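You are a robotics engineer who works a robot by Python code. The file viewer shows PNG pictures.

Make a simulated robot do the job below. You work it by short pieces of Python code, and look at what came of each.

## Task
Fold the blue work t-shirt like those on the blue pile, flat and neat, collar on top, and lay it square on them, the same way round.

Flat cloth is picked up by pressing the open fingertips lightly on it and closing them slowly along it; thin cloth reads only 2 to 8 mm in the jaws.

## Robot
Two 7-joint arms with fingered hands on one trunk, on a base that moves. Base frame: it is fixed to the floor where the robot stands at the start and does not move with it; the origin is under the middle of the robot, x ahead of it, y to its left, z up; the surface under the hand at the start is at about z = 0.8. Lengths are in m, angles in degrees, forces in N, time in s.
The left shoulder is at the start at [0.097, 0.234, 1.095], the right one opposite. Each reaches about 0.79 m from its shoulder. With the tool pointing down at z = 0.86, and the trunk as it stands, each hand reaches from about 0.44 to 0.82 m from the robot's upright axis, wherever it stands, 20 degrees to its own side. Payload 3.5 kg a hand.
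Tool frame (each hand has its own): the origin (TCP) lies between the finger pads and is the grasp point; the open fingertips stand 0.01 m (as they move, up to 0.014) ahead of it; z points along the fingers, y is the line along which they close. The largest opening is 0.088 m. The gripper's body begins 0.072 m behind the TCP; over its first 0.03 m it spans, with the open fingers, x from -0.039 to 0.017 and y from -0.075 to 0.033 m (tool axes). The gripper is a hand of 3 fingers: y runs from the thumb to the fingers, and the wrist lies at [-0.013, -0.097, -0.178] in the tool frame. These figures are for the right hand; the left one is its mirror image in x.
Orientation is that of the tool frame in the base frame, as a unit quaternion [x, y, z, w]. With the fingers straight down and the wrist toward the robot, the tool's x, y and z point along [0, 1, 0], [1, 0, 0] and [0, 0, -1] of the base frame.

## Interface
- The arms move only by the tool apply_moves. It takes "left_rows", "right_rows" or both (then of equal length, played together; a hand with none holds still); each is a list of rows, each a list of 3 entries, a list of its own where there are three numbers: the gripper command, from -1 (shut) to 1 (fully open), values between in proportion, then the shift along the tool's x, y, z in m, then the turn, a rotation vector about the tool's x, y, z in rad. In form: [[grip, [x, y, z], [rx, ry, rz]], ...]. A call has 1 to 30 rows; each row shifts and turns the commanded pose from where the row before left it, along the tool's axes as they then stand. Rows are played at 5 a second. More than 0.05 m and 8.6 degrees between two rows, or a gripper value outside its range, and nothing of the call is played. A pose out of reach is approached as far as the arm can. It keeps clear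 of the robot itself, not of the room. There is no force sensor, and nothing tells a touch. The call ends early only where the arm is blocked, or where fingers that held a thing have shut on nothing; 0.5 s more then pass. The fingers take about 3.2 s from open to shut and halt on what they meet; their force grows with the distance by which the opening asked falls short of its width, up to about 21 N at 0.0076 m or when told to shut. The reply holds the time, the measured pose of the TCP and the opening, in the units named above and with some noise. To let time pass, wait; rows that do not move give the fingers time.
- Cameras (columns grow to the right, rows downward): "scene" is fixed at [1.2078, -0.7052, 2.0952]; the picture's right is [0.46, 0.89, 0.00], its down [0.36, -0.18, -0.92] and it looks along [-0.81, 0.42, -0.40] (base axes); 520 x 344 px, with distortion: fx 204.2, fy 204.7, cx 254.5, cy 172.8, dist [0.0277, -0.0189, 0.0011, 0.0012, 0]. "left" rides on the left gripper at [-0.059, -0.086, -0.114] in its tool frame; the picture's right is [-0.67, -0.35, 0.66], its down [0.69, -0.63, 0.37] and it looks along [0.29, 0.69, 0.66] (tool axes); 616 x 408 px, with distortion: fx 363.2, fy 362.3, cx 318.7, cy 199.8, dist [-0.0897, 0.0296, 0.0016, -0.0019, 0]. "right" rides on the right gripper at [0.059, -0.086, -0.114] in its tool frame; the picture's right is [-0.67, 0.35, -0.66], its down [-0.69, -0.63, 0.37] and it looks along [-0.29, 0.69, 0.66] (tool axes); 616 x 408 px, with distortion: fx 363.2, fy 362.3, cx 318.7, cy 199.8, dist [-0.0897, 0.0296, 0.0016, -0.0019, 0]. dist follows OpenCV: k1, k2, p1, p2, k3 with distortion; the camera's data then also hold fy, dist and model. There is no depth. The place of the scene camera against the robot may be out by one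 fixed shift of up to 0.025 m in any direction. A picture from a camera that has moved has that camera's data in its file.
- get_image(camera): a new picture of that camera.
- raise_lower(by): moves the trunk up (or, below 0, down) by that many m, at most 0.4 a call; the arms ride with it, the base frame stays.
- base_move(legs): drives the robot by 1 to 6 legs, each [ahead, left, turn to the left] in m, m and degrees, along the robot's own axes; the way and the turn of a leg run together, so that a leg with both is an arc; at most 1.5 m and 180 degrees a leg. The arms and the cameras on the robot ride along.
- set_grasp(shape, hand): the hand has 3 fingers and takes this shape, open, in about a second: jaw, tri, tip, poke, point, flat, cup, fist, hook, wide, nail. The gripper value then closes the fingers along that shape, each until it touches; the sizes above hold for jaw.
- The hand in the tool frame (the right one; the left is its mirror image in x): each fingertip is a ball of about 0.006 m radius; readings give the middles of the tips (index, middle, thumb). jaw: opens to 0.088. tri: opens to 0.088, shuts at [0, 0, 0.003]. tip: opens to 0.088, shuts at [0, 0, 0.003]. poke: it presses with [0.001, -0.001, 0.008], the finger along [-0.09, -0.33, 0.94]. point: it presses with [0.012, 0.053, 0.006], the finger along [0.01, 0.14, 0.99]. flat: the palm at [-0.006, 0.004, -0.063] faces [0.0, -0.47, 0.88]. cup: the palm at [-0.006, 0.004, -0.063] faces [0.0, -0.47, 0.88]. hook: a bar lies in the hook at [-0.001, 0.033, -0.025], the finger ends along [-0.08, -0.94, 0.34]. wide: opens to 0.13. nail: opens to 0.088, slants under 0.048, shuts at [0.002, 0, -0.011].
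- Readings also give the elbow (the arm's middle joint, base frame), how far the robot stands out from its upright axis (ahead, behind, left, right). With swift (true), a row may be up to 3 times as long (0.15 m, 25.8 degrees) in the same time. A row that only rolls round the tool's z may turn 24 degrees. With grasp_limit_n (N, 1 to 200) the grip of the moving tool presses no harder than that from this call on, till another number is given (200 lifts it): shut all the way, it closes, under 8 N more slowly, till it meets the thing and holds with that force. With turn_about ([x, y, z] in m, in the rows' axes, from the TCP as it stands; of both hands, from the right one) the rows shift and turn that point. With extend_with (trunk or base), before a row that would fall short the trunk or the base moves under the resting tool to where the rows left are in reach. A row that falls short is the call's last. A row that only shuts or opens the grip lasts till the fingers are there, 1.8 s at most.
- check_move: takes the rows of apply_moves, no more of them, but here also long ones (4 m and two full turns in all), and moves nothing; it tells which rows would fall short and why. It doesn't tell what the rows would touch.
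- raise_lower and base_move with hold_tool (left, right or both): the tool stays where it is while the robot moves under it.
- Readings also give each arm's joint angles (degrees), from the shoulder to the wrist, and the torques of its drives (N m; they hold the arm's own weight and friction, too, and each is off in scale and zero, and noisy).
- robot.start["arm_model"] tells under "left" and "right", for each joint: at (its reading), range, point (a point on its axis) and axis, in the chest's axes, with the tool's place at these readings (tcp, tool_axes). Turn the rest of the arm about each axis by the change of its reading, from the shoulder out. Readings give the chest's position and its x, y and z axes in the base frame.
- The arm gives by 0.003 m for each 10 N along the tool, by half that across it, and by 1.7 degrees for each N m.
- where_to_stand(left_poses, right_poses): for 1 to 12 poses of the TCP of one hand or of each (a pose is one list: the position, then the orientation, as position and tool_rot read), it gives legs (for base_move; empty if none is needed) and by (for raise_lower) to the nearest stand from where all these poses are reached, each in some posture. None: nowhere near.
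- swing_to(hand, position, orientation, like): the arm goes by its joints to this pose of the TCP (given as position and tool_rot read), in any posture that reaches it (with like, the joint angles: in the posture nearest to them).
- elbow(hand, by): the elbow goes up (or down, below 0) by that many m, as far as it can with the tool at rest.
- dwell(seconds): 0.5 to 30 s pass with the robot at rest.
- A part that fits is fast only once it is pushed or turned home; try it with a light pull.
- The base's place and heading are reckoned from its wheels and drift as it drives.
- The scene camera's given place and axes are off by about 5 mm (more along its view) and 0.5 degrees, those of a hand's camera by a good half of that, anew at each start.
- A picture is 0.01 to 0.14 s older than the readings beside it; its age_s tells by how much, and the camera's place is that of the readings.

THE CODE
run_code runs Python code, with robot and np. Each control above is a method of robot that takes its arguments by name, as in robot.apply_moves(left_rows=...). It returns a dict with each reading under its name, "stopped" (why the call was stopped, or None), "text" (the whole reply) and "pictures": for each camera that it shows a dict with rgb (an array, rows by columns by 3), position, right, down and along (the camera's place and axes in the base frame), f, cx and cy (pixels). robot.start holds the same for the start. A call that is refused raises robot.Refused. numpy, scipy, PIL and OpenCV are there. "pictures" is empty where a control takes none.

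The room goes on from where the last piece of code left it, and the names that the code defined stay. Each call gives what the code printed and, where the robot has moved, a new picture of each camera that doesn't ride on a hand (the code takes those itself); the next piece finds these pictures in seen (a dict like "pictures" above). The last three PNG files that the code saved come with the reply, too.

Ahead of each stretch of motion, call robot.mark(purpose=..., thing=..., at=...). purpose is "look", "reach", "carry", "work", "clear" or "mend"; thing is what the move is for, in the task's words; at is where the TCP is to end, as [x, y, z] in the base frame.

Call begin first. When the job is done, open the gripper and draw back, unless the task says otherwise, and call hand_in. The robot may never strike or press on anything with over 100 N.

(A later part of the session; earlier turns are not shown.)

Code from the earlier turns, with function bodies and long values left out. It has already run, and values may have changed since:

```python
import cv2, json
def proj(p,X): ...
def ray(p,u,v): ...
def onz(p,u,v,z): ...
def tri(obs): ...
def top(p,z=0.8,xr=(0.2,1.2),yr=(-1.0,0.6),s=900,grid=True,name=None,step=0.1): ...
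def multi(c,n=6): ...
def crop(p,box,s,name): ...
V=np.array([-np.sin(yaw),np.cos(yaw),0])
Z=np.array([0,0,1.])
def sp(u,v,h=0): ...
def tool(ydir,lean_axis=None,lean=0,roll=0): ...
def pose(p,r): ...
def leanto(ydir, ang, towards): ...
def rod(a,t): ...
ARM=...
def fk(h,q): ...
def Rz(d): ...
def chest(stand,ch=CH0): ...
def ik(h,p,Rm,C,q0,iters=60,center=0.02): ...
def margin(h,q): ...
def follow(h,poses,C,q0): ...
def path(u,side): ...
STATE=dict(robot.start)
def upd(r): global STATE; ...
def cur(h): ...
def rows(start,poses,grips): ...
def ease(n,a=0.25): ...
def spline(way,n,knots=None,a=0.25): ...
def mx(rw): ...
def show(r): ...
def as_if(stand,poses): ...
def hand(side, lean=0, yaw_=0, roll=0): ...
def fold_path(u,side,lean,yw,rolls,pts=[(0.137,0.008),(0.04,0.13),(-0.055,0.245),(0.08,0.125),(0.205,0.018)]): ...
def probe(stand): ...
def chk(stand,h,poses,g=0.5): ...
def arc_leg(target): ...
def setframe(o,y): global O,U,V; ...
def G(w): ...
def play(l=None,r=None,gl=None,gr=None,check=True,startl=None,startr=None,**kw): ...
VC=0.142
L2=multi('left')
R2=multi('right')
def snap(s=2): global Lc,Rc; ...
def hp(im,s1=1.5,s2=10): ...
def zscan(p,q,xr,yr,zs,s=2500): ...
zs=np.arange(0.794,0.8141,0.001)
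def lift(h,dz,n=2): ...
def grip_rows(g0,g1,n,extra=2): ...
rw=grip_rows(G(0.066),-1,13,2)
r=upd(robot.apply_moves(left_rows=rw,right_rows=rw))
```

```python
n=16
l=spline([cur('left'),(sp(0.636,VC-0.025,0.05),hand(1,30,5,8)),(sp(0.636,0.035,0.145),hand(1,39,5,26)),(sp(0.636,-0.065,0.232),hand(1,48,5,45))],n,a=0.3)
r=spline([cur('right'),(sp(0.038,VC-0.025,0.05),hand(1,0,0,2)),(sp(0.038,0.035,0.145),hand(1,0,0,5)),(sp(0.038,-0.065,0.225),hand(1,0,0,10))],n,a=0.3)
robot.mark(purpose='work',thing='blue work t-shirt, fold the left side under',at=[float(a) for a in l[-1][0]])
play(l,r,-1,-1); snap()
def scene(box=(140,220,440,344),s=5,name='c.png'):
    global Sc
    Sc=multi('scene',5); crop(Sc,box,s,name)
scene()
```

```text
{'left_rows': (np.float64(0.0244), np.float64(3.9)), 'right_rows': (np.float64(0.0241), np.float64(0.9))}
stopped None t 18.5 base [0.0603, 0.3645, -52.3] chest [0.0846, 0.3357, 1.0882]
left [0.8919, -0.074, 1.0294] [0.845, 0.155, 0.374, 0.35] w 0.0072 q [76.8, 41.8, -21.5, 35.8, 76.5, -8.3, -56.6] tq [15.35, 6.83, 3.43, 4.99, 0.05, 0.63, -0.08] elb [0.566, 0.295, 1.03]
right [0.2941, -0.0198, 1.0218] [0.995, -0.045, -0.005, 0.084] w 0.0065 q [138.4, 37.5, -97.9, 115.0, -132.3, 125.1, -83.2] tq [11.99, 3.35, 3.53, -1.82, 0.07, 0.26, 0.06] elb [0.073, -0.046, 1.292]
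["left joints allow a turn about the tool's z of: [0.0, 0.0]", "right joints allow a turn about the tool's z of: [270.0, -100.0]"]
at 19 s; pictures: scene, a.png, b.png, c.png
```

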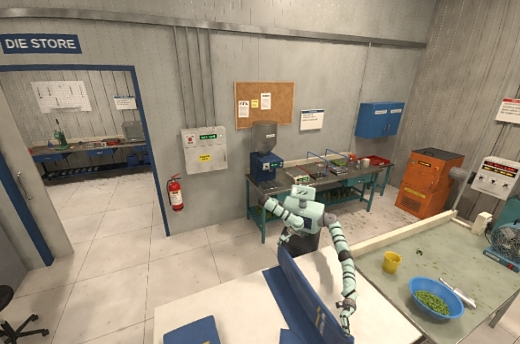

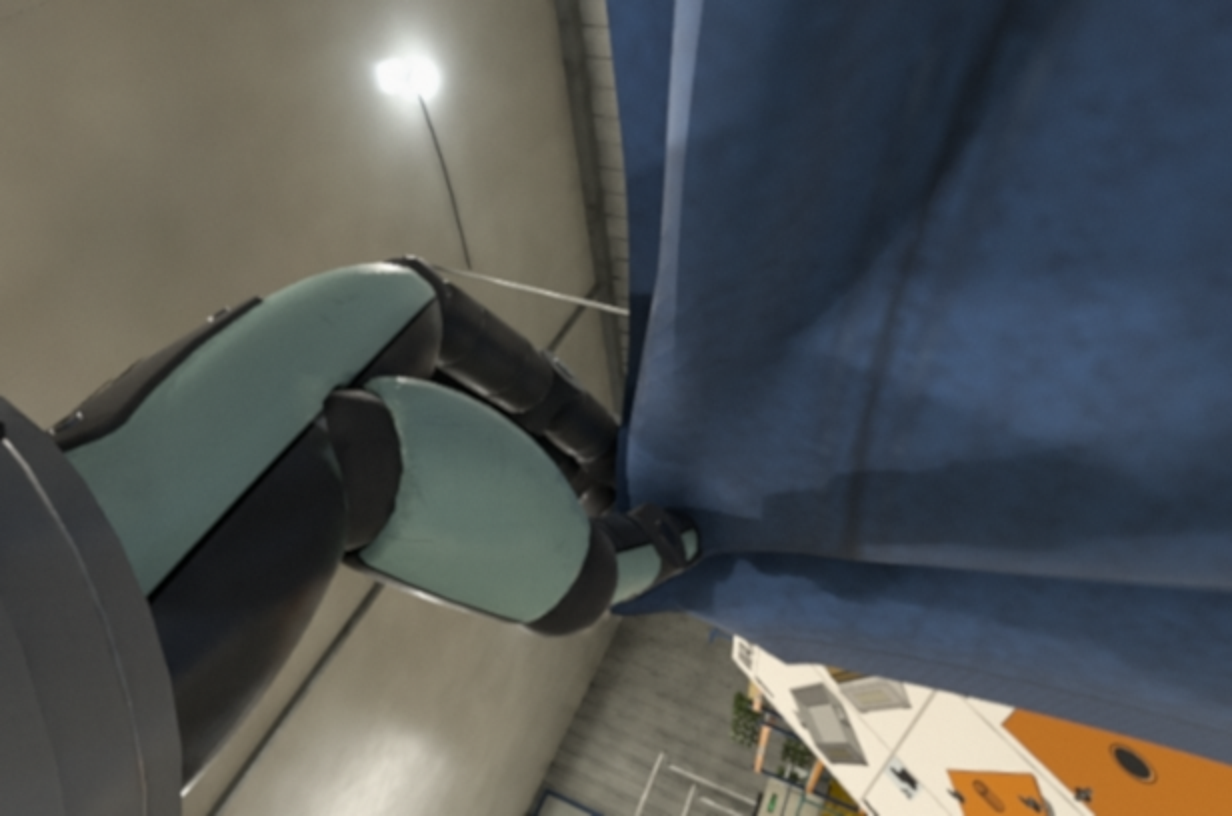

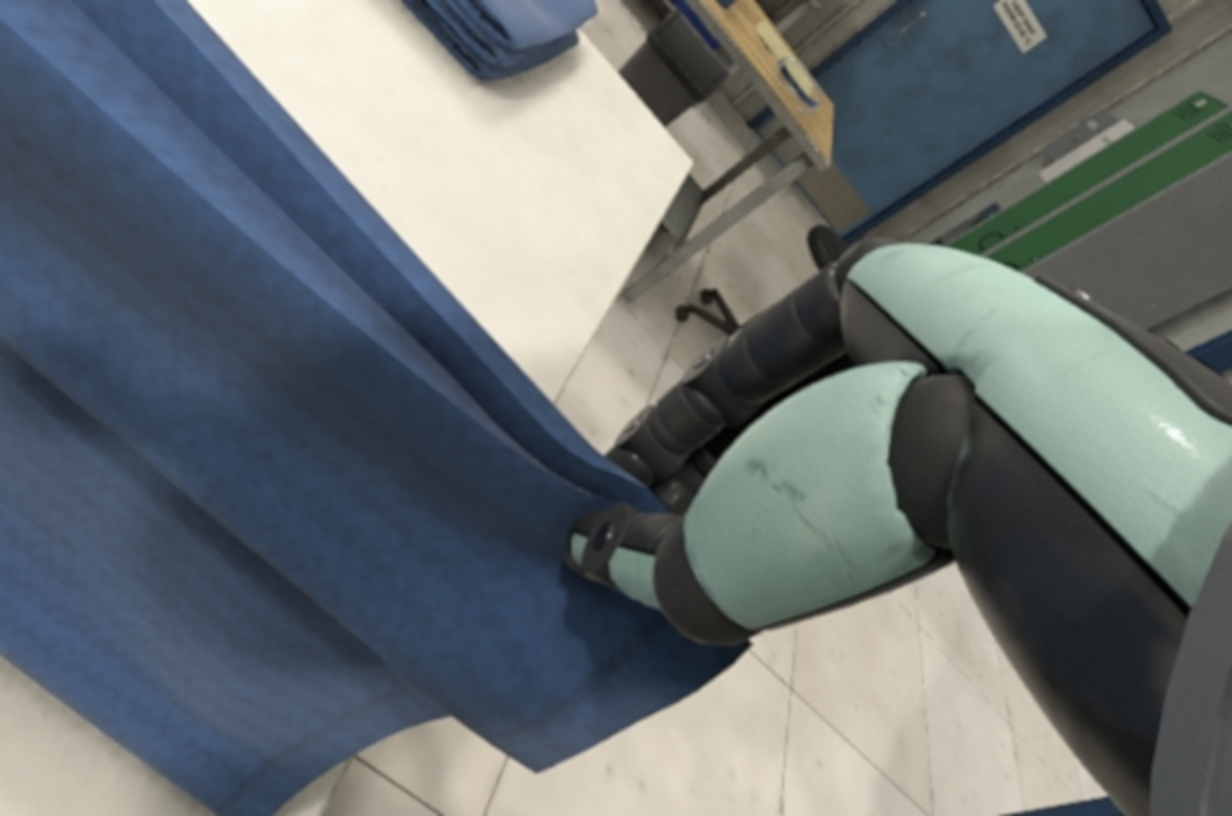

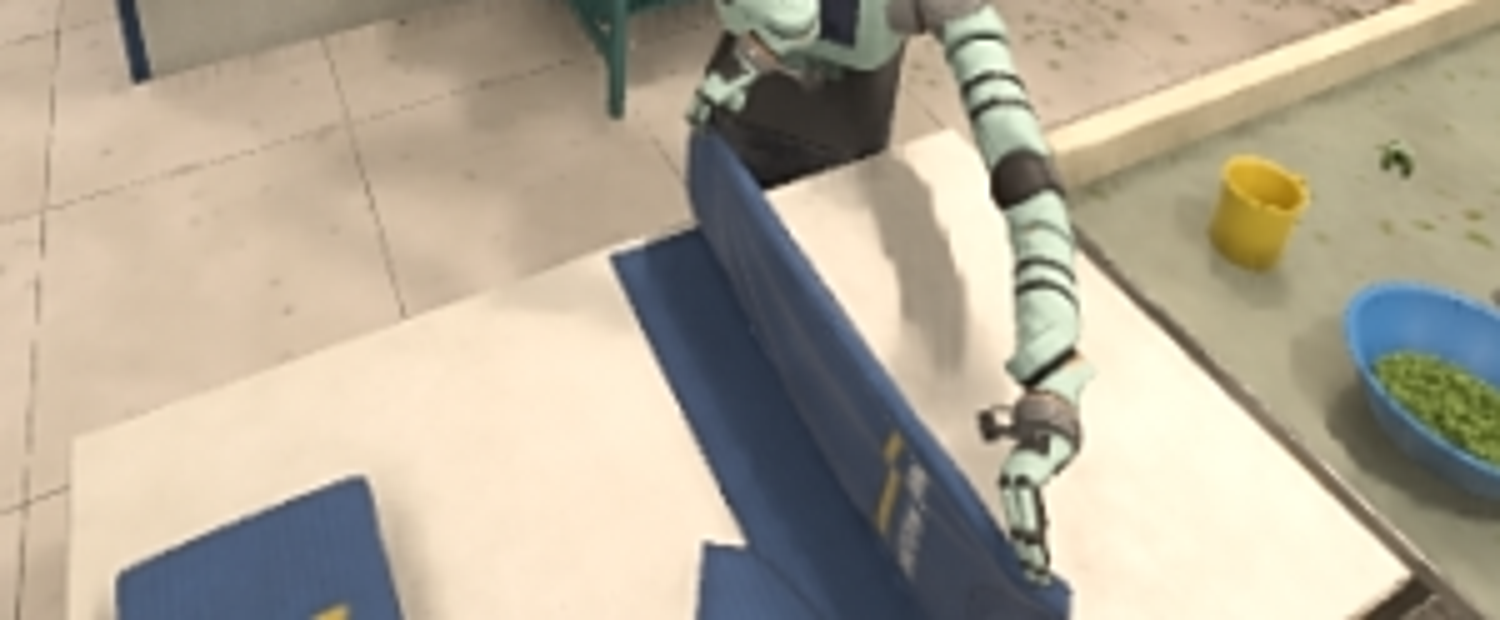

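```python
n=22
prof=[(0.0,0.155),(0.07,0.08),(0.12,0.038)]
l=spline([cur('left')]+[(sp(0.636,v+dv,h),hand(1,le,5,ro)) for (v,h),dv,le,ro in zip(prof,(0.003,0.006,0.01),(42,35,30),(32,18,9))]+[(sp(0.636,0.168,0.02),hand(1,28,5,6))],n,a=0.25)
for ve in (0.16,0.155,0.15,0.145):
    r=spline([cur('right')]+[(sp(0.038,v,h),hand(1,0,0,ro)) for (v,h),ro in zip(prof,(7,4,2))]+[(sp(0.038,ve,0.019),hand(1,0,0,0))],n,a=0.25)
    t=robot.check_move(left_rows=rows(cur('left'),l,-1),right_rows=rows(cur('right'),r,-1))['text']; print(ve,t[:200])
    if 'fall short' not in t: break
robot.mark(purpose='work',thing='blue work t-shirt, fold the left side under',at=[float(a) for a in l[-1][0]])
play(l,r,-1,-1); snap(); scene()
```

```text
0.16 right hand would fall short: row 21 (row 21: the arm would meet the robot's body; short by 0.005 m and 0.0 degrees; another posture of the arm reaches the last pose; with extend_with the robot looks f
0.155 every row is in reach
left fingertips at the last pose, as now bent (base frame): [[0.908, 0.147, 0.818], [0.916, 0.151, 0.823], [0.907, 0.163, 0.82]]
right fingertips at the last pose, as now bent (b
{'left_rows': (np.float64(0.0177), np.float64(2.6)), 'right_rows': (np.float64(0.0168), np.float64(0.7))}
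stopped None t 24.7 base [0.0603, 0.3645, -52.3] chest [0.0853, 0.3371, 1.0872]
left [0.9067, 0.1599, 0.8204] [0.969, 0.011, 0.243, 0.052] w 0.0068 q [52.1, 59.9, -18.9, 46.6, 99.2, -52.0, -56.7] tq [10.8, 9.62, 4.81, 2.73, 0.14, 0.38, -0.1] elb [0.591, 0.433, 0.988]
right [0.3118, 0.1997, 0.818] [0.999, -0.045, 0.001, 0.004] w 0.0065 q [107.7, -5.0, -90.0, 102.5, -157.9, 144.0, -64.2] tq [9.36, 2.51, 4.67, 0.76, 0.34, 0.04, 0.12] elb [0.217, 0.04, 1.081]
["left joints allow a turn about the tool's z of: [20.0, -20.0]", "right joints allow a turn about the tool's z of: [230.0, -180.0]"]
at 25 s; pictures: scene, a.png, b.png, c.png
```

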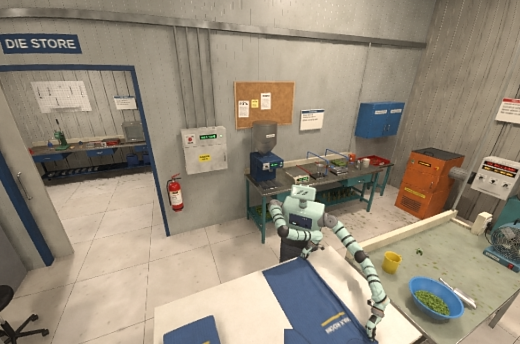

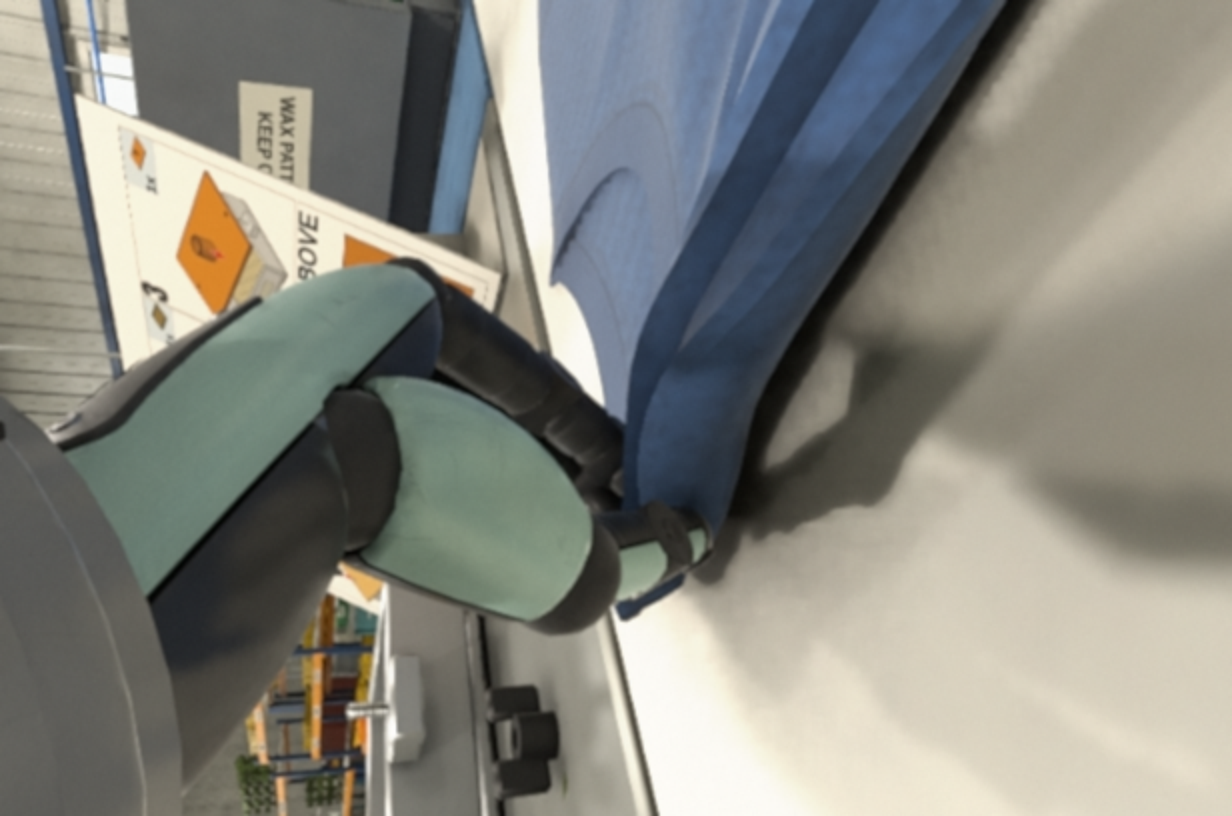

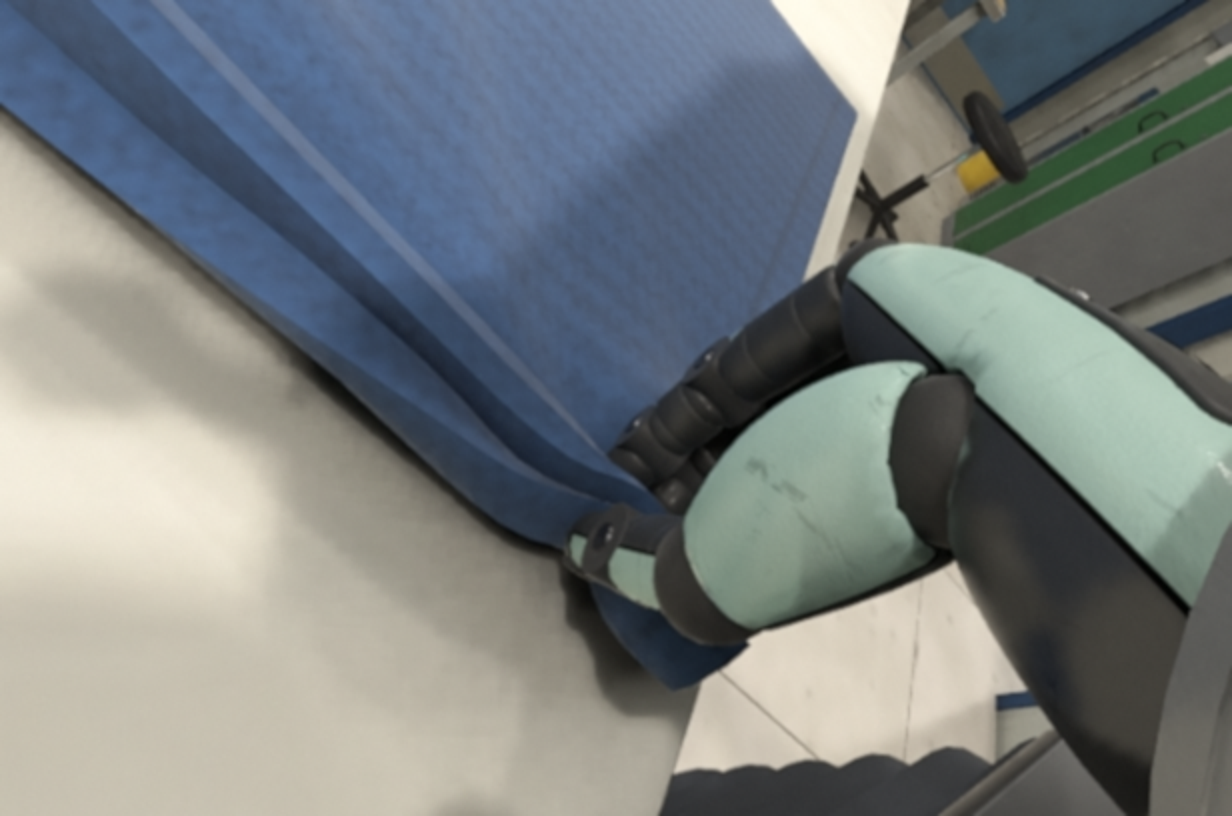

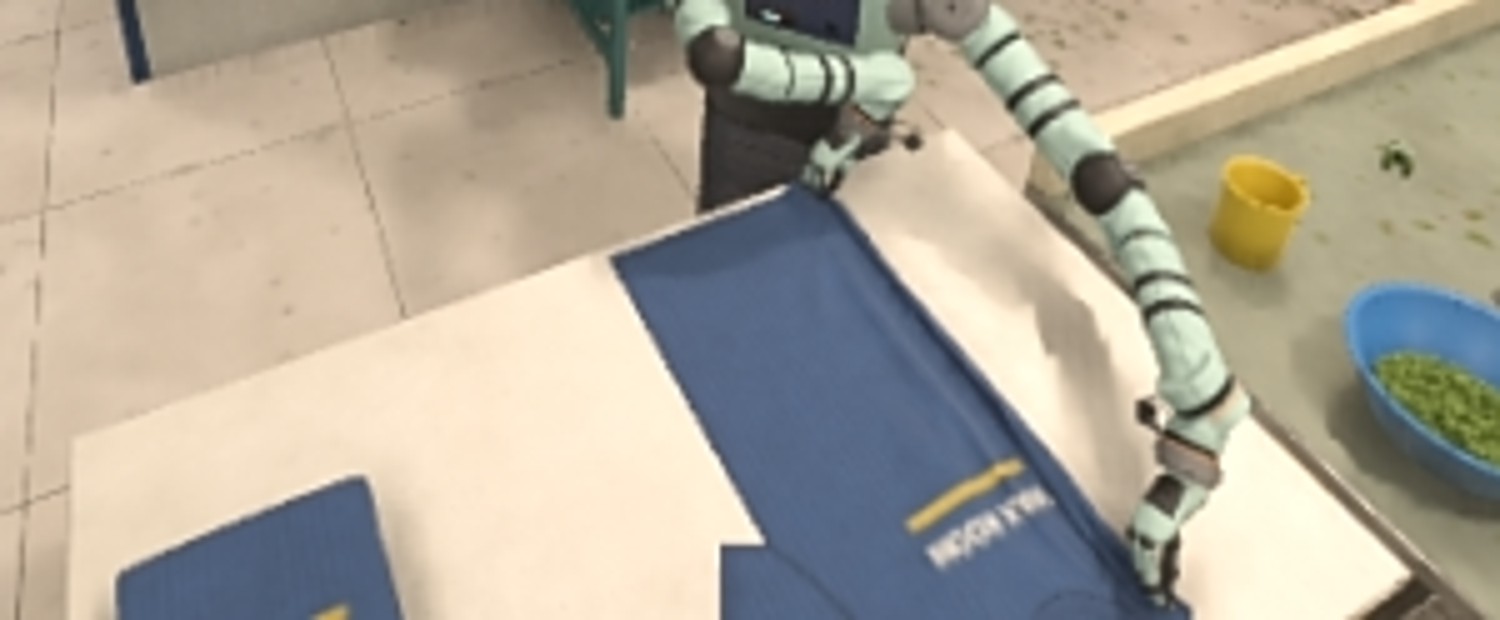

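```python
robot.mark(purpose='clear',thing='blue work t-shirt',at=[float(a) for a in sp(0.5,0.15,0.25)])
pl,rl=cur('left'); pr,rr=cur('right')
l=[(pl+V*0.002*i+Z*0.001*i,rl) for i in range(1,8)]; r=[(pr+Z*0.001*i,rr) for i in range(1,8)]
g=list(np.linspace(-0.75,G(0.045),7))
l+=spline([l[-1],(sp(0.62,0.18,0.08),hand(1,25,8,5)),(sp(0.42,0.12,0.27),hand(1,5,30,0))],13)
r+=spline([r[-1],(sp(0.04,0.135,0.08),hand(1,0,0,0)),(sp(0.04,-0.1,0.27),hand(1,0,30,0))],13)
g+=[G(0.045)]*4+list(np.linspace(G(0.045),G(0.06),9))
play(l,r,g,g); snap(); scene()
```

```text
{'left_rows': (np.float64(0.0347), np.float64(3.3)), 'right_rows': (np.float64(0.0368), np.float64(3.4))}
stopped None t 29.9 base [0.0603, 0.3645, -52.3] chest [0.0839, 0.3365, 1.0885]
left [0.6905, 0.1296, 1.0697] [0.976, 0.214, 0.041, -0.012] w 0.0595 q [76.5, 84.1, -34.9, 96.9, 111.5, -96.2, 47.0] tq [9.78, 4.95, 6.07, -0.84, 0.03, 0.24, -0.02] elb [0.601, 0.477, 1.133]
right [0.2911, -0.0552, 1.0685] [0.977, 0.215, 0.0, -0.001] w 0.0606 q [129.9, 57.5, -85.0, 117.8, -129.4, 107.8, -114.1] tq [11.48, 1.02, 4.7, -2.63, -0.15, -0.23, 0.12] elb [-0.0189, -0.102, 1.269]
["left joints allow a turn about the tool's z of: [70.0, -90.0]", "right joints allow a turn about the tool's z of: [310.0, -60.0]"]
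at 30 s; pictures: scene, a.png, b.png, c.png
```

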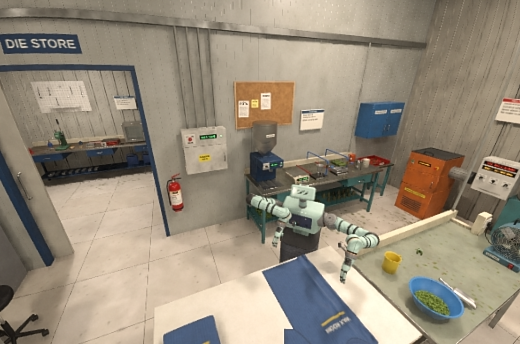

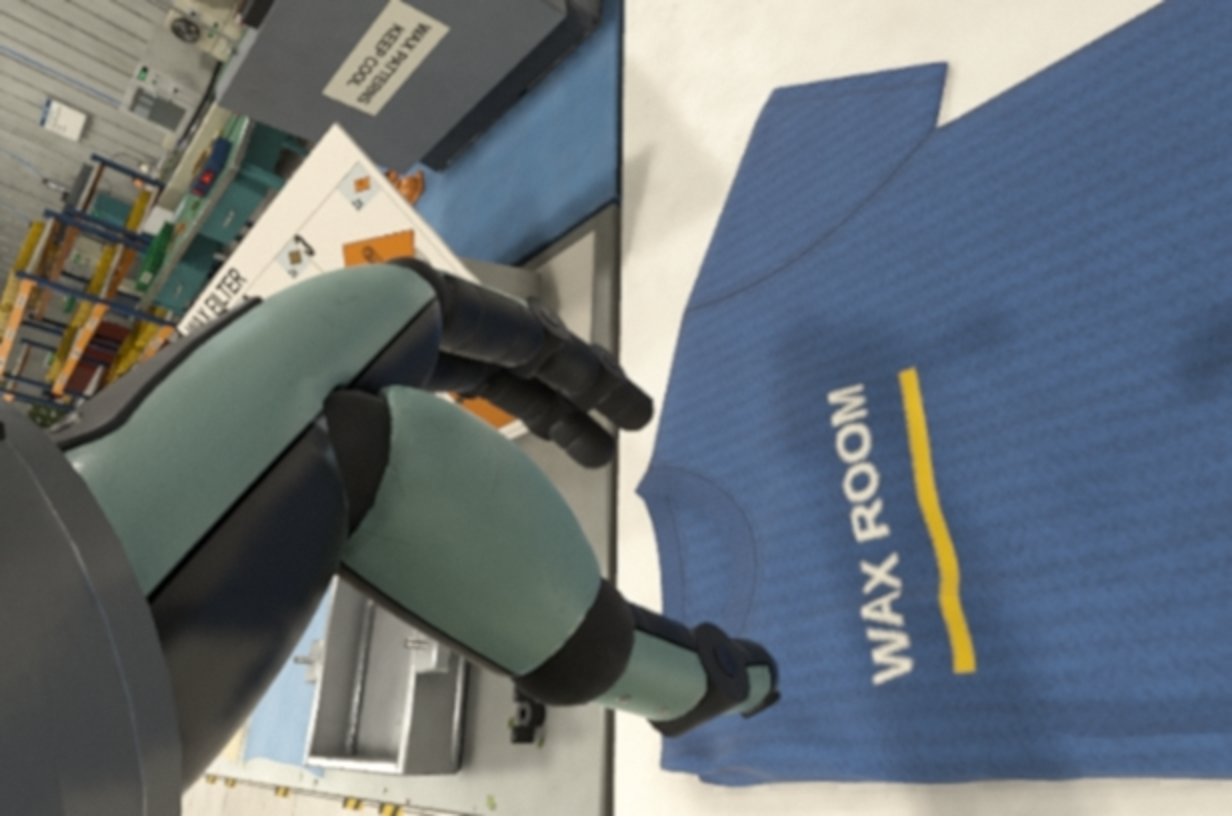

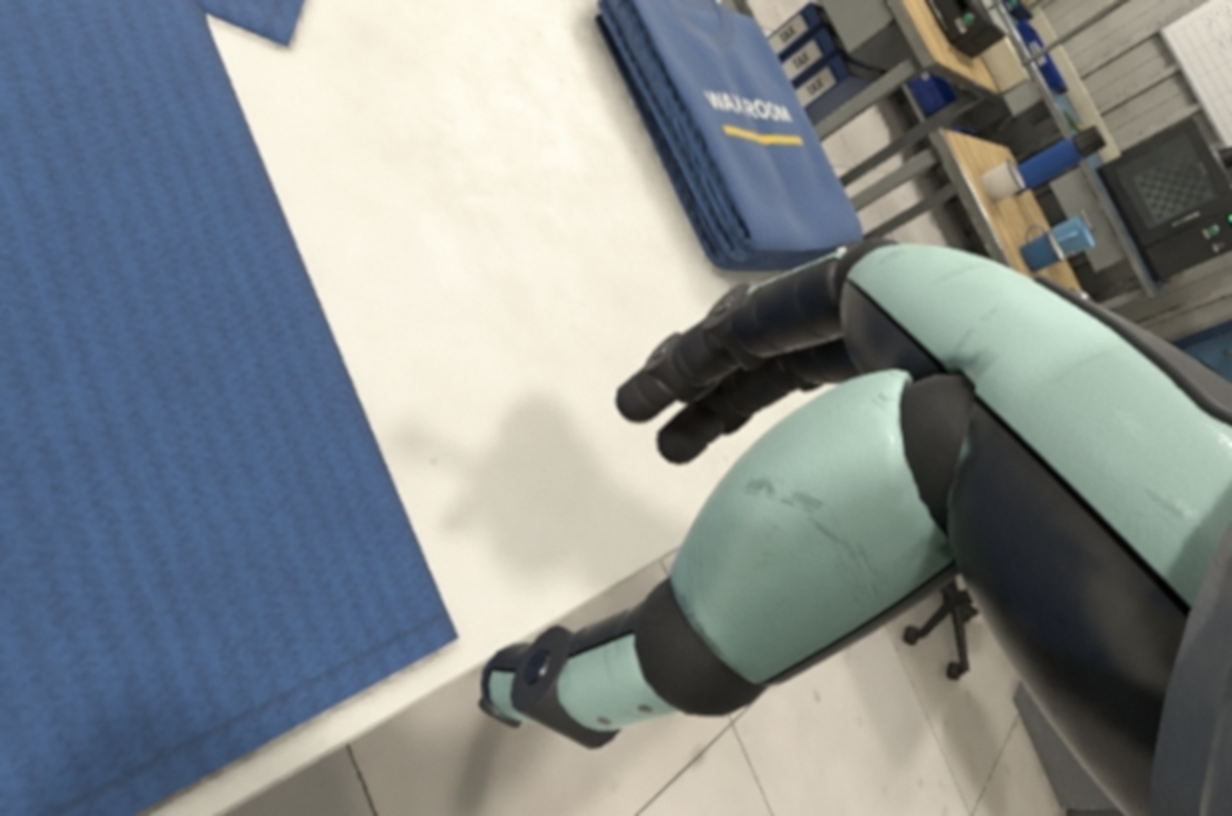

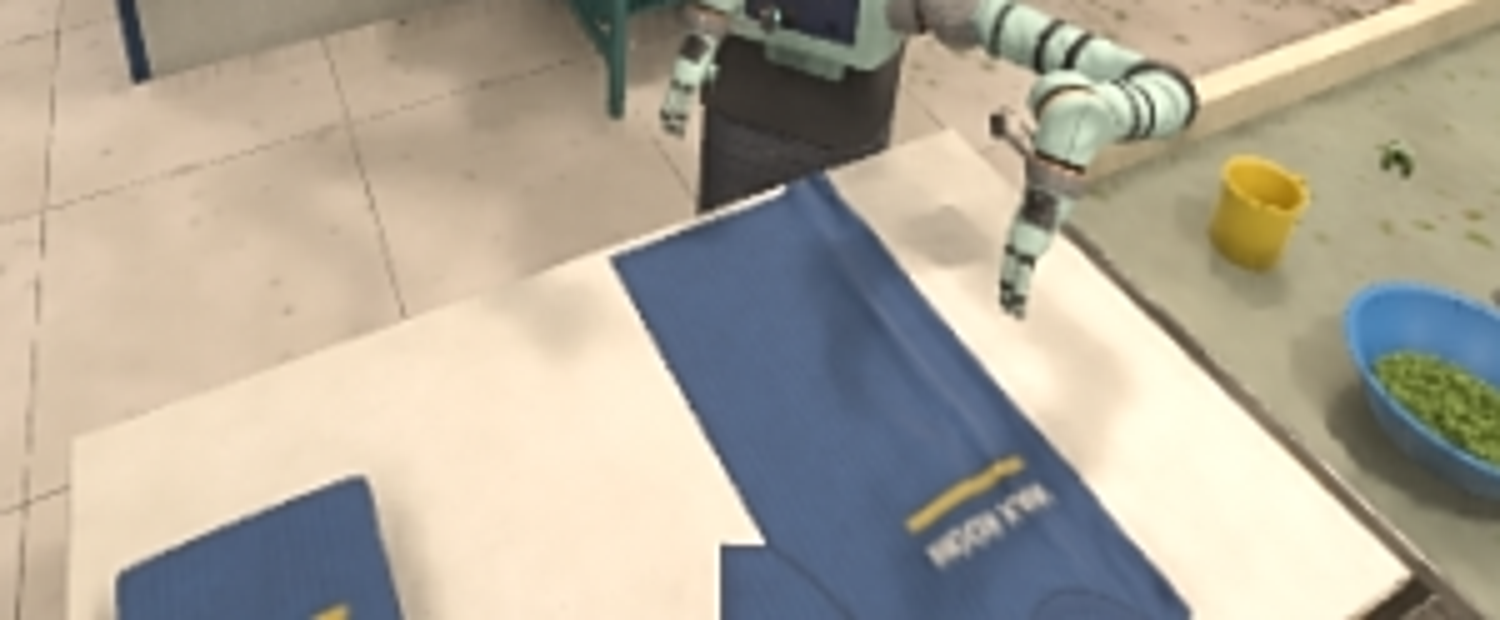

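```python
L3,R3,S3=Lc,Rc,Sc
top(L3,z=0.808,xr=(0.45,1.02),yr=(-0.4,0.25),s=1800,step=0.05,name='a.png')
top(R3,z=0.804,xr=(0.2,0.8),yr=(-0.95,0.1),s=1300,step=0.05,name='b.png')
top(S3,z=0.806,xr=(0.2,1.0),yr=(-0.4,0.35),s=1300,step=0.05,name='c.png');
```

```text
at 30 s; pictures: a.png, b.png, c.png
```

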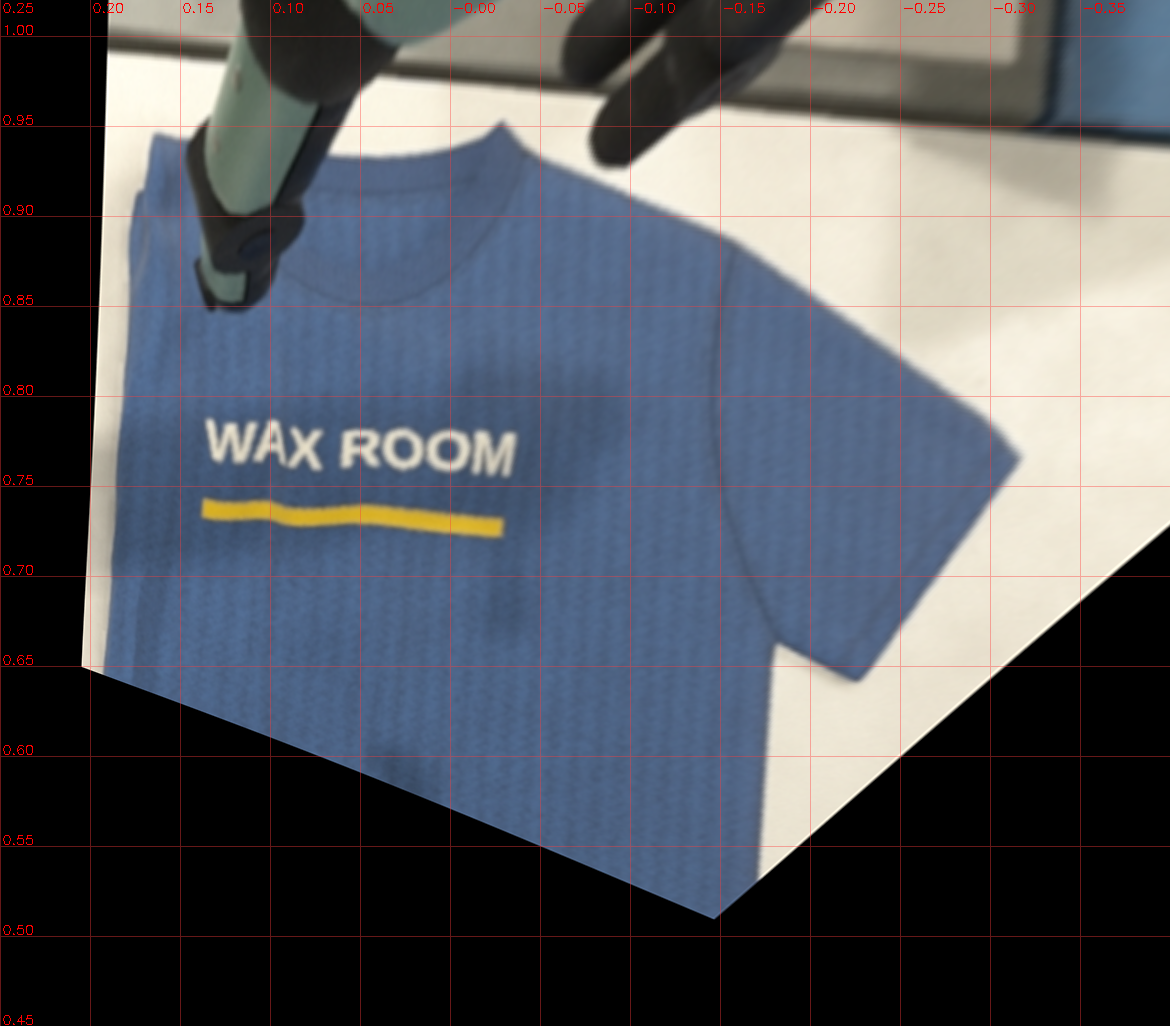

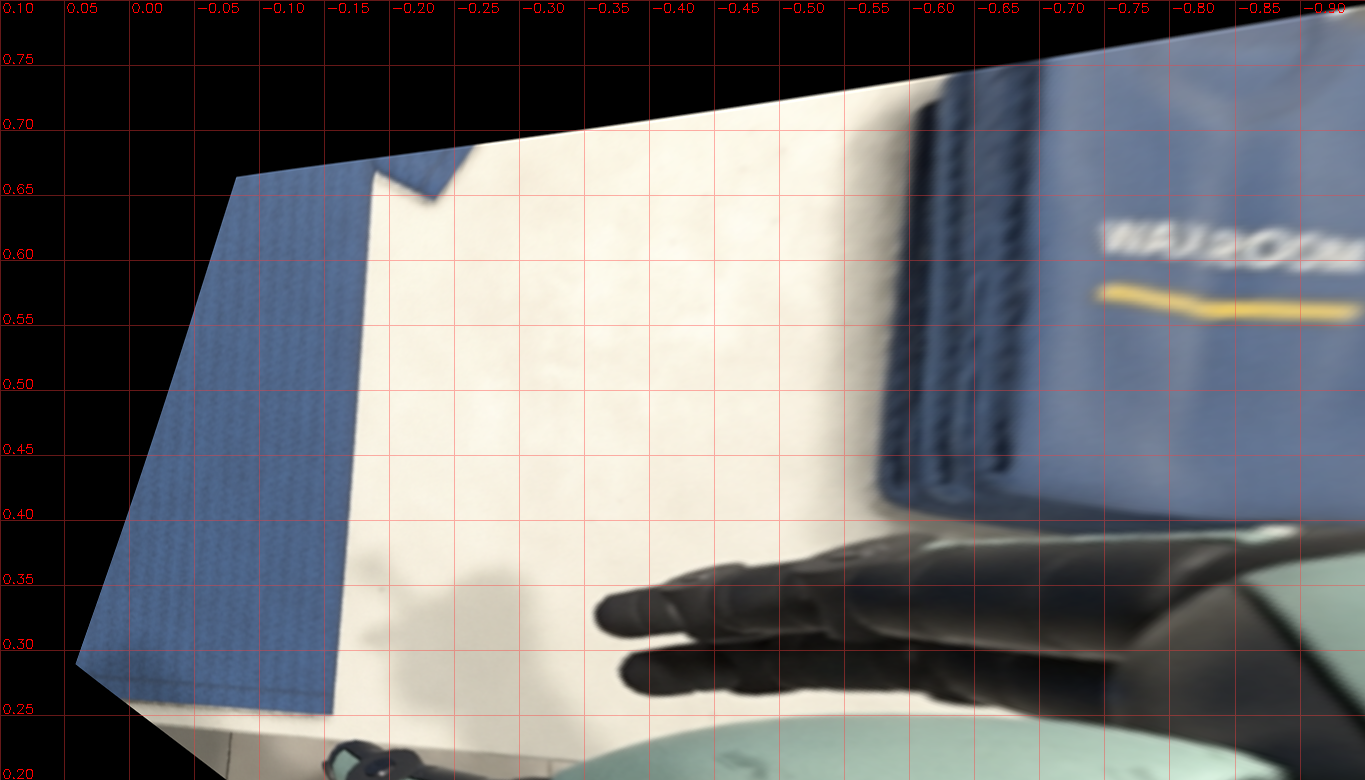

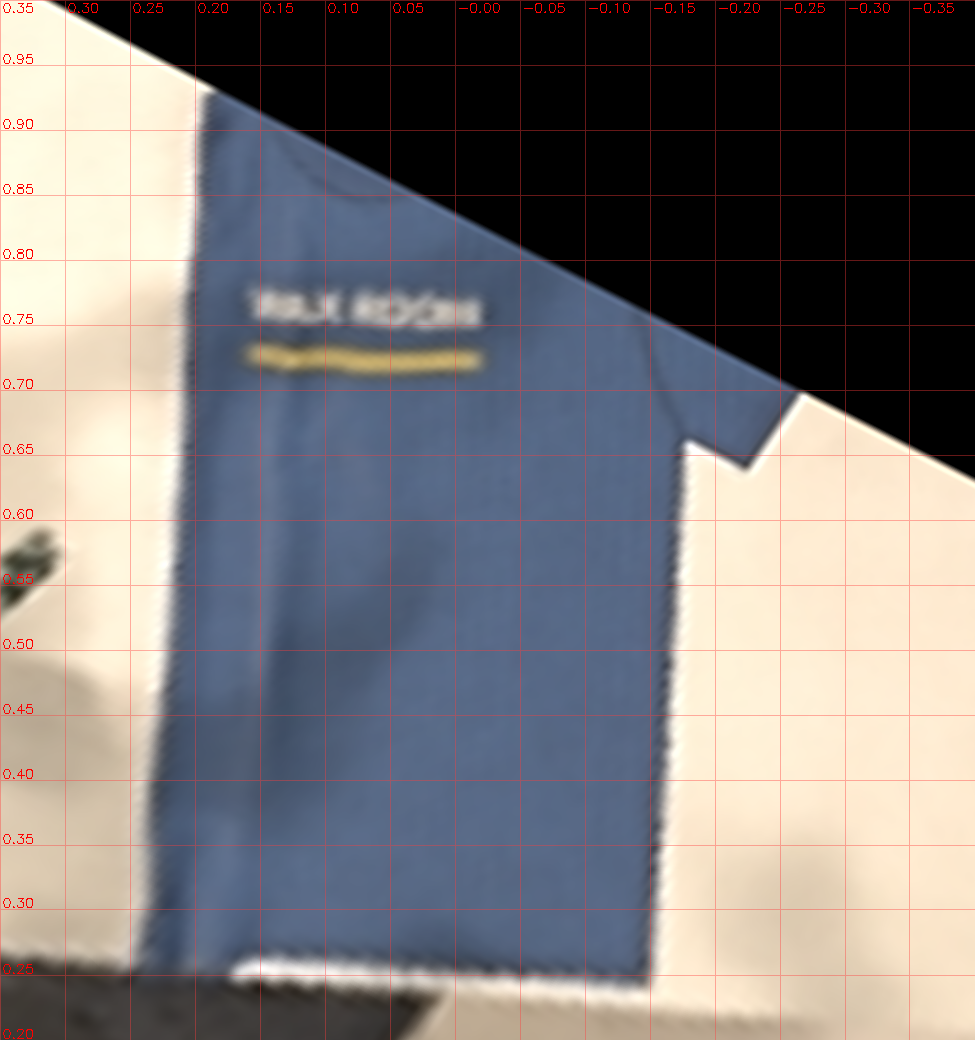

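```python
setframe([0.268,0.091,0.8],-4.0)
VC=0.152
def sidepath(side,u,far):
    if far: return [(sp(u,side*v,h),hand(side,le,5,ro)) for v,h,le,ro in((VC,0.06,28,0),(VC,0.011,28,2),(0.04,0.145,39,26),(-0.07,0.24,48,45),(0.075,0.08,35,18),(VC+0.025,0.02,28,6))]
    return [(sp(u,side*v,h),hand(side,0,0,ro)) for v,h,ro in((VC-0.012,0.06,0),(VC,0.011,0),(0.04,0.145,5),(-0.07,0.235,10),(0.075,0.08,4),(VC+0.025,0.02,0))]
for stand in [(0.02,-0.2,43),(0.04,-0.23,46),(0.05,-0.25,48),(0.06,-0.26,46),(0.06,-0.28,50)]:
    print(stand,chk(stand,'right',sidepath(-1,0.63,True)),chk(stand,'left',sidepath(-1,0.04,False)))
    C=chest(stand)
    o=follow('right',sidepath(-1,0.63,True),C,np.array([60.8,59,-23.8,44.9,-92.2,59.7,46.7])); print('  far',[round(float(a[1]),3) for a in o],[int(a[0][3]) for a in o])
    o=follow('left',sidepath(-1,0.04,False),C,np.array([118,1,-91,106,140,-130,57.])); print('  near',[round(float(a[1]),3) for a in o],[int(a[0][1]) for a in o])
```

```text
(0.02, -0.2, 43) ('1, 2, 3', 'joint 7 at its end (1 is at the ', '0.14') ('1, 2, 3, 4, 5, 6', "the arm would meet the robot's b", '0.102')
  far [0.0, 0.0, 0.0, 0.0, 0.0, 0.0] [43, 39, 51, 32, 47, 45]
  near [0.015, 0.022, 0.0, 0.0, 0.009, 0.025] [-8, -17, 9, 30, -1, -17]
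(0.04, -0.23, 46) ('1, 2, 3', 'joint 7 at its end (1 is at the ', '0.114') ('1, 2, 3, 4, 5, 6', "the arm would meet the robot's b", '0.096')
  far [0.0, 0.0, 0.0, 0.0, 0.0, 0.0] [55, 51, 60, 42, 57, 57]
  near [0.013, 0.02, 0.0, 0.0, 0.009, 0.023] [-6, -16, 11, 33, 0, -16]
(0.05, -0.25, 48) ('1, 2, 3, 4', 'joint 7 at its end (1 is at the ', '0.1') ('1, 2, 3, 4, 5, 6', "the arm would meet the robot's b", '0.088')
  far [0.0, 0.0, 0.0, 0.0, 0.0, 0.0] [60, 56, 63, 45, 61, 61]
  near [0.012, 0.02, 0.0, 0.0, 0.01, 0.022] [-5, -15, 12, 35, 1, -15]
(0.06, -0.26, 46) ('1, 2, 3, 4', 'joint 3, 7 at its end (1 is at t', '0.087') ('1, 2, 3, 4, 5, 6', "the arm would meet the robot's b", '0.089')
  far [0.0, 0.0, 0.0, 0.0, 0.0, 0.0] [60, 57, 63, 42, 60, 62]
  near [0.013, 0.019, 0.0, 0.0, 0.012, 0.022] [-4, -15, 13, 40, 2, -14]
(0.06, -0.28, 50) ('1, 2, 3, 4, 5', 'joint 3, 7 at its end (1 is at t', '0.084') ('1, 2, 3, 4, 5, 6', "the arm would meet the robot's b", '0.072')
  far [0.0, 0.0, 0.0, 0.0, 0.0, 0.0] [62, 59, 64, 44, 62, 64]
  near [0.011, 0.019, 0.0, 0.0, 0.011, 0.02] [-2, -13, 14, 39, 5, -13]
at 30 s; pictures: scene
```

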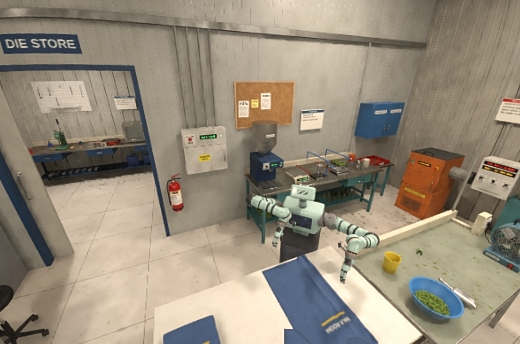

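```python
rng=np.random.default_rng(0)
def sols(h,p,r,C,N=60):
    out=[]
    for i in range(N):
        R_=ARM[h]['rng']; q0=rng.uniform(R_[:,0],R_[:,1])
        q,e,pts=ik(h,p,r.as_matrix(),C,q0,iters=120,center=0.004)
        if e<1e-3 and not any(np.abs(q-a[0]).max()<14 for a in out): out.append((q,pts[3]))
    return sorted(out,key=lambda a:(np.sign(a[0][5]),a[1][2]))
stand=(0.05,-0.26,47); C=chest(stand)
for h,far,u in(('right',True,0.63),('left',False,0.04)):
    ps=sidepath(-1,u,far)
    for q,el in sols(h,*ps[1],C):
        o=follow(h,ps[1:],C,q)
        print(h,q.round(0),el.round(2),'err',[round(float(a[1]),3) for a in o],'m',[int(margin(h,a[0]).min()) for a in o])
print(fk('right',[110.7,-3.6,-93.5,102.4,-148.9,134.0,-57.2])[:2]); print(fk('left',[110.7,-3.6,-93.5,102.4,148.9,-134.0,57.2])[:2])
```

```text
right [ 53.  35.  26.  54.  54. -75. -49.] [ 0.53 -0.3   0.92] err [0.0, 0.0, 0.0, 0.0, 0.0] m [52, 51, 37, 53, 58]
right [ 61.  24.  51.  55.  36. -82. -60.] [ 0.52 -0.24  0.93] err [0.0, 0.0, 0.0, 0.0, 0.0] m [47, 40, 37, 42, 47]
right [ 67.  69. -65.  55. 107. -32. -40.] [ 0.59 -0.37  1.05] err [0.0, 0.0, 0.0, 0.0, 0.0] m [52, 59, 37, 57, 45]
right [ 80.  71. -92.  55. 128. -22. -51.] [ 0.59 -0.36  1.08] err [0.0, 0.0, 0.0, 0.0, 0.0] m [41, 26, 23, 35, 37]
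right [  86.   70. -106.   55.  144.  -18.  -61.] [ 0.59 -0.35  1.1 ] err [0.0, 0.0, 0.0, 0.0, 0.0] m [31, 26, 23, 35, 37]
right [ 102.   31.  147.   54.  -48.  -56. -118.] [ 0.54 -0.18  1.1 ] err [0.0, 0.0, 0.0, 0.0, 0.0] m [23, 32, 34, 35, 41]
right [  99.   65. -137.   54. -153.  -16. -106.] [ 0.59 -0.31  1.12] err [0.0, 0.0, 0.046, 0.0, 0.0] m [7, 9, 0, 8, 5]
right [ 101.   63. -144.   54. -138.  -18. -115.] [ 0.58 -0.3   1.13] err [0.0, 0.0, 0.046, 0.0, 0.0] m [4, 12, 0, 8, 5]
right [  52.   37.   21.   54. -164.   73.   92.] [ 0.54 -0.31  0.92] err [0.0, 0.0, 0.0, 0.0, 0.0] m [21, 18, 11, 15, 26]
right [ 63.  22.  57.  55. 164.  82.  69.] [ 0.52 -0.23  0.93] err [0.0, 0.0, 0.038, 0.0, 0.0] m [20, 7, 0, 22, 29]
right [ 71.  19.  75.  55. 150.  83.  59.] [ 0.51 -0.2   0.95] err [0.0, 0.0, 0.038, 0.0, 0.0] m [20, 7, 0, 22, 29]
right [  50.   51.   -7.   54. -137.   60.  109.] [ 0.56 -0.35  0.96] err [0.0, 0.0, 0.0, 0.0, 0.0] m [31, 23, 11, 15, 26]
right [ 64.  68. -58.  55. -95.  35. 123.] [ 0.58 -0.37  1.04] err [0.0, 0.0, 0.0, 0.0, 0.0] m [48, 25, 11, 15, 26]
right [ 78.  71. -89.  55. -67.  23. 119.] [ 0.59 -0.36  1.08] err [0.0, 0.0, 0.0, 0.0, 0.0] m [52, 29, 38, 43, 49]
right [102.  31. 146.  54. 103.  56.  32.] [ 0.54 -0.18  1.1 ] err [0.0, 0.0, 0.038, 0.0, 0.0] m [23, 21, 0, 22, 29]
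right [  89.   70. -112.   55.  -34.   17.  103.] [ 0.59 -0.34  1.1 ] err [0.0, 0.0, 0.0, 0.0, 0.0] m [36, 39, 38, 43, 42]
right [  97.   66. -132.   55.    8.   16.   73.] [ 0.59 -0.32  1.12] err [0.0, 0.0, 0.0, 0.0, 0.0] m [17, 50, 38, 42, 24]
right [ 102.   62. -147.   54.   38.   19.   52.] [ 0.58 -0.3   1.13] err [0.0, 0.0, 0.0, 0.0, 0.0] m [6, 57, 37, 41, 14]
left [  95.    6.  -88.  113.  140. -164. -121.] [0.2  0.11 1.04] err [0.0, 0.0, 0.005, 0.0, 0.0] m [21, 18, 0, 22, 24]
left [ 151.   -8. -117.  112.  123.  -68. -172.] [ 0.21 -0.05  1.25] err [0.0, 0.0, 0.005, 0.0, 0.0] m [13, 2, 0, 22, 24]
left [ 103.    6.  -92.  113. -164.  143.  -68.] [0.21 0.11 1.07] err [0.0, 0.0, 0.0, 0.0, 0.0] m [23, 23, 26, 24, 22]
left [ 113.    5.  -98.  113. -144.  124.  -52.] [0.22 0.09 1.12] err [0.0, 0.0, 0.0, 0.0, 0.0] m [26, 23, 25, 24, 22]
left [ 125.    2. -105.  113. -126.  105.  -40.] [0.23 0.06 1.17] err [0.0, 0.0, 0.0, 0.0, 0.0] m [24, 23, 21, 24, 21]
left [ 147.   -6. -115.  112.  -99.   73.  -29.] [ 0.22 -0.03  1.24] err [0.0, 0.0, 0.0, 0.0, 0.0] m [19, 18, 15, 24, 20]
left [ 170.  -18. -123.  111.  -67.   45.  -34.] [ 0.19 -0.15  1.26] err [0.0, 0.0, 0.0, 0.0, 0.0] m [14, 13, 12, 24, 20]
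(array([ 0.30982182,  0.09015848, -0.21261707]), array([[ 0.66654358,  0.70863797,  0.23141278],
       [ 0.72884822, -0.68466996, -0.00270499],
       [ 0.15652452,  0.17046778, -0.9728519 ]]))
(array([ 0.26279713, -0.00226775, -0.17993964]), array([[ 0.8830134 , -0.01068721,  0.46922609],
       [-0.46492125, -0.15689782,  0.8713388 ],
       [ 0.06430836, -0.98755702, -0.14351159]]))
at 30 s; pictures: none, as the robot has not moved
```

```python
leg=arc_leg((0.058,-0.25,48)); print(leg)
robot.mark(purpose='reach',thing='blue work t-shirt, right crease at shoulder and hem',at=[float(a) for a in sp(0.63,-VC,0.01)])
r=upd(robot.base_move(legs=[leg])); show(r)
snap(); R4,L4=Rc,Lc
top(R4,z=0.806,xr=(0.2,1.02),yr=(-0.4,0.35),s=1400,step=0.05,name='c.png');
```

```text
[0.023662839647779307, -0.7001964488931204, 100.3]
stopped None t 34.9 base [0.05, -0.2417, 46.3] chest [0.0749, -0.2129, 1.0885]
left [0.1882, 0.4175, 1.07] [0.473, 0.88, 0.018, -0.039] w 0.0595 q [76.5, 84.1, -34.9, 96.9, 111.5, -96.2, 47.1] tq [9.15, 5.65, 6.52, -0.59, -0.02, 0.32, -0.11] elb [-0.142, 0.278, 1.133]
right [0.4312, 0.0509, 1.0684] [0.474, 0.88, 0.0, -0.001] w 0.0606 q [129.9, 57.5, -85.0, 117.8, -129.4, 107.8, -114.2] tq [11.83, 1.27, 4.21, -2.75, -0.14, -0.17, 0.09] elb [0.524, -0.249, 1.269]
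['cut short: leg 1']
at 35 s; pictures: scene, a.png, b.png, c.png
```

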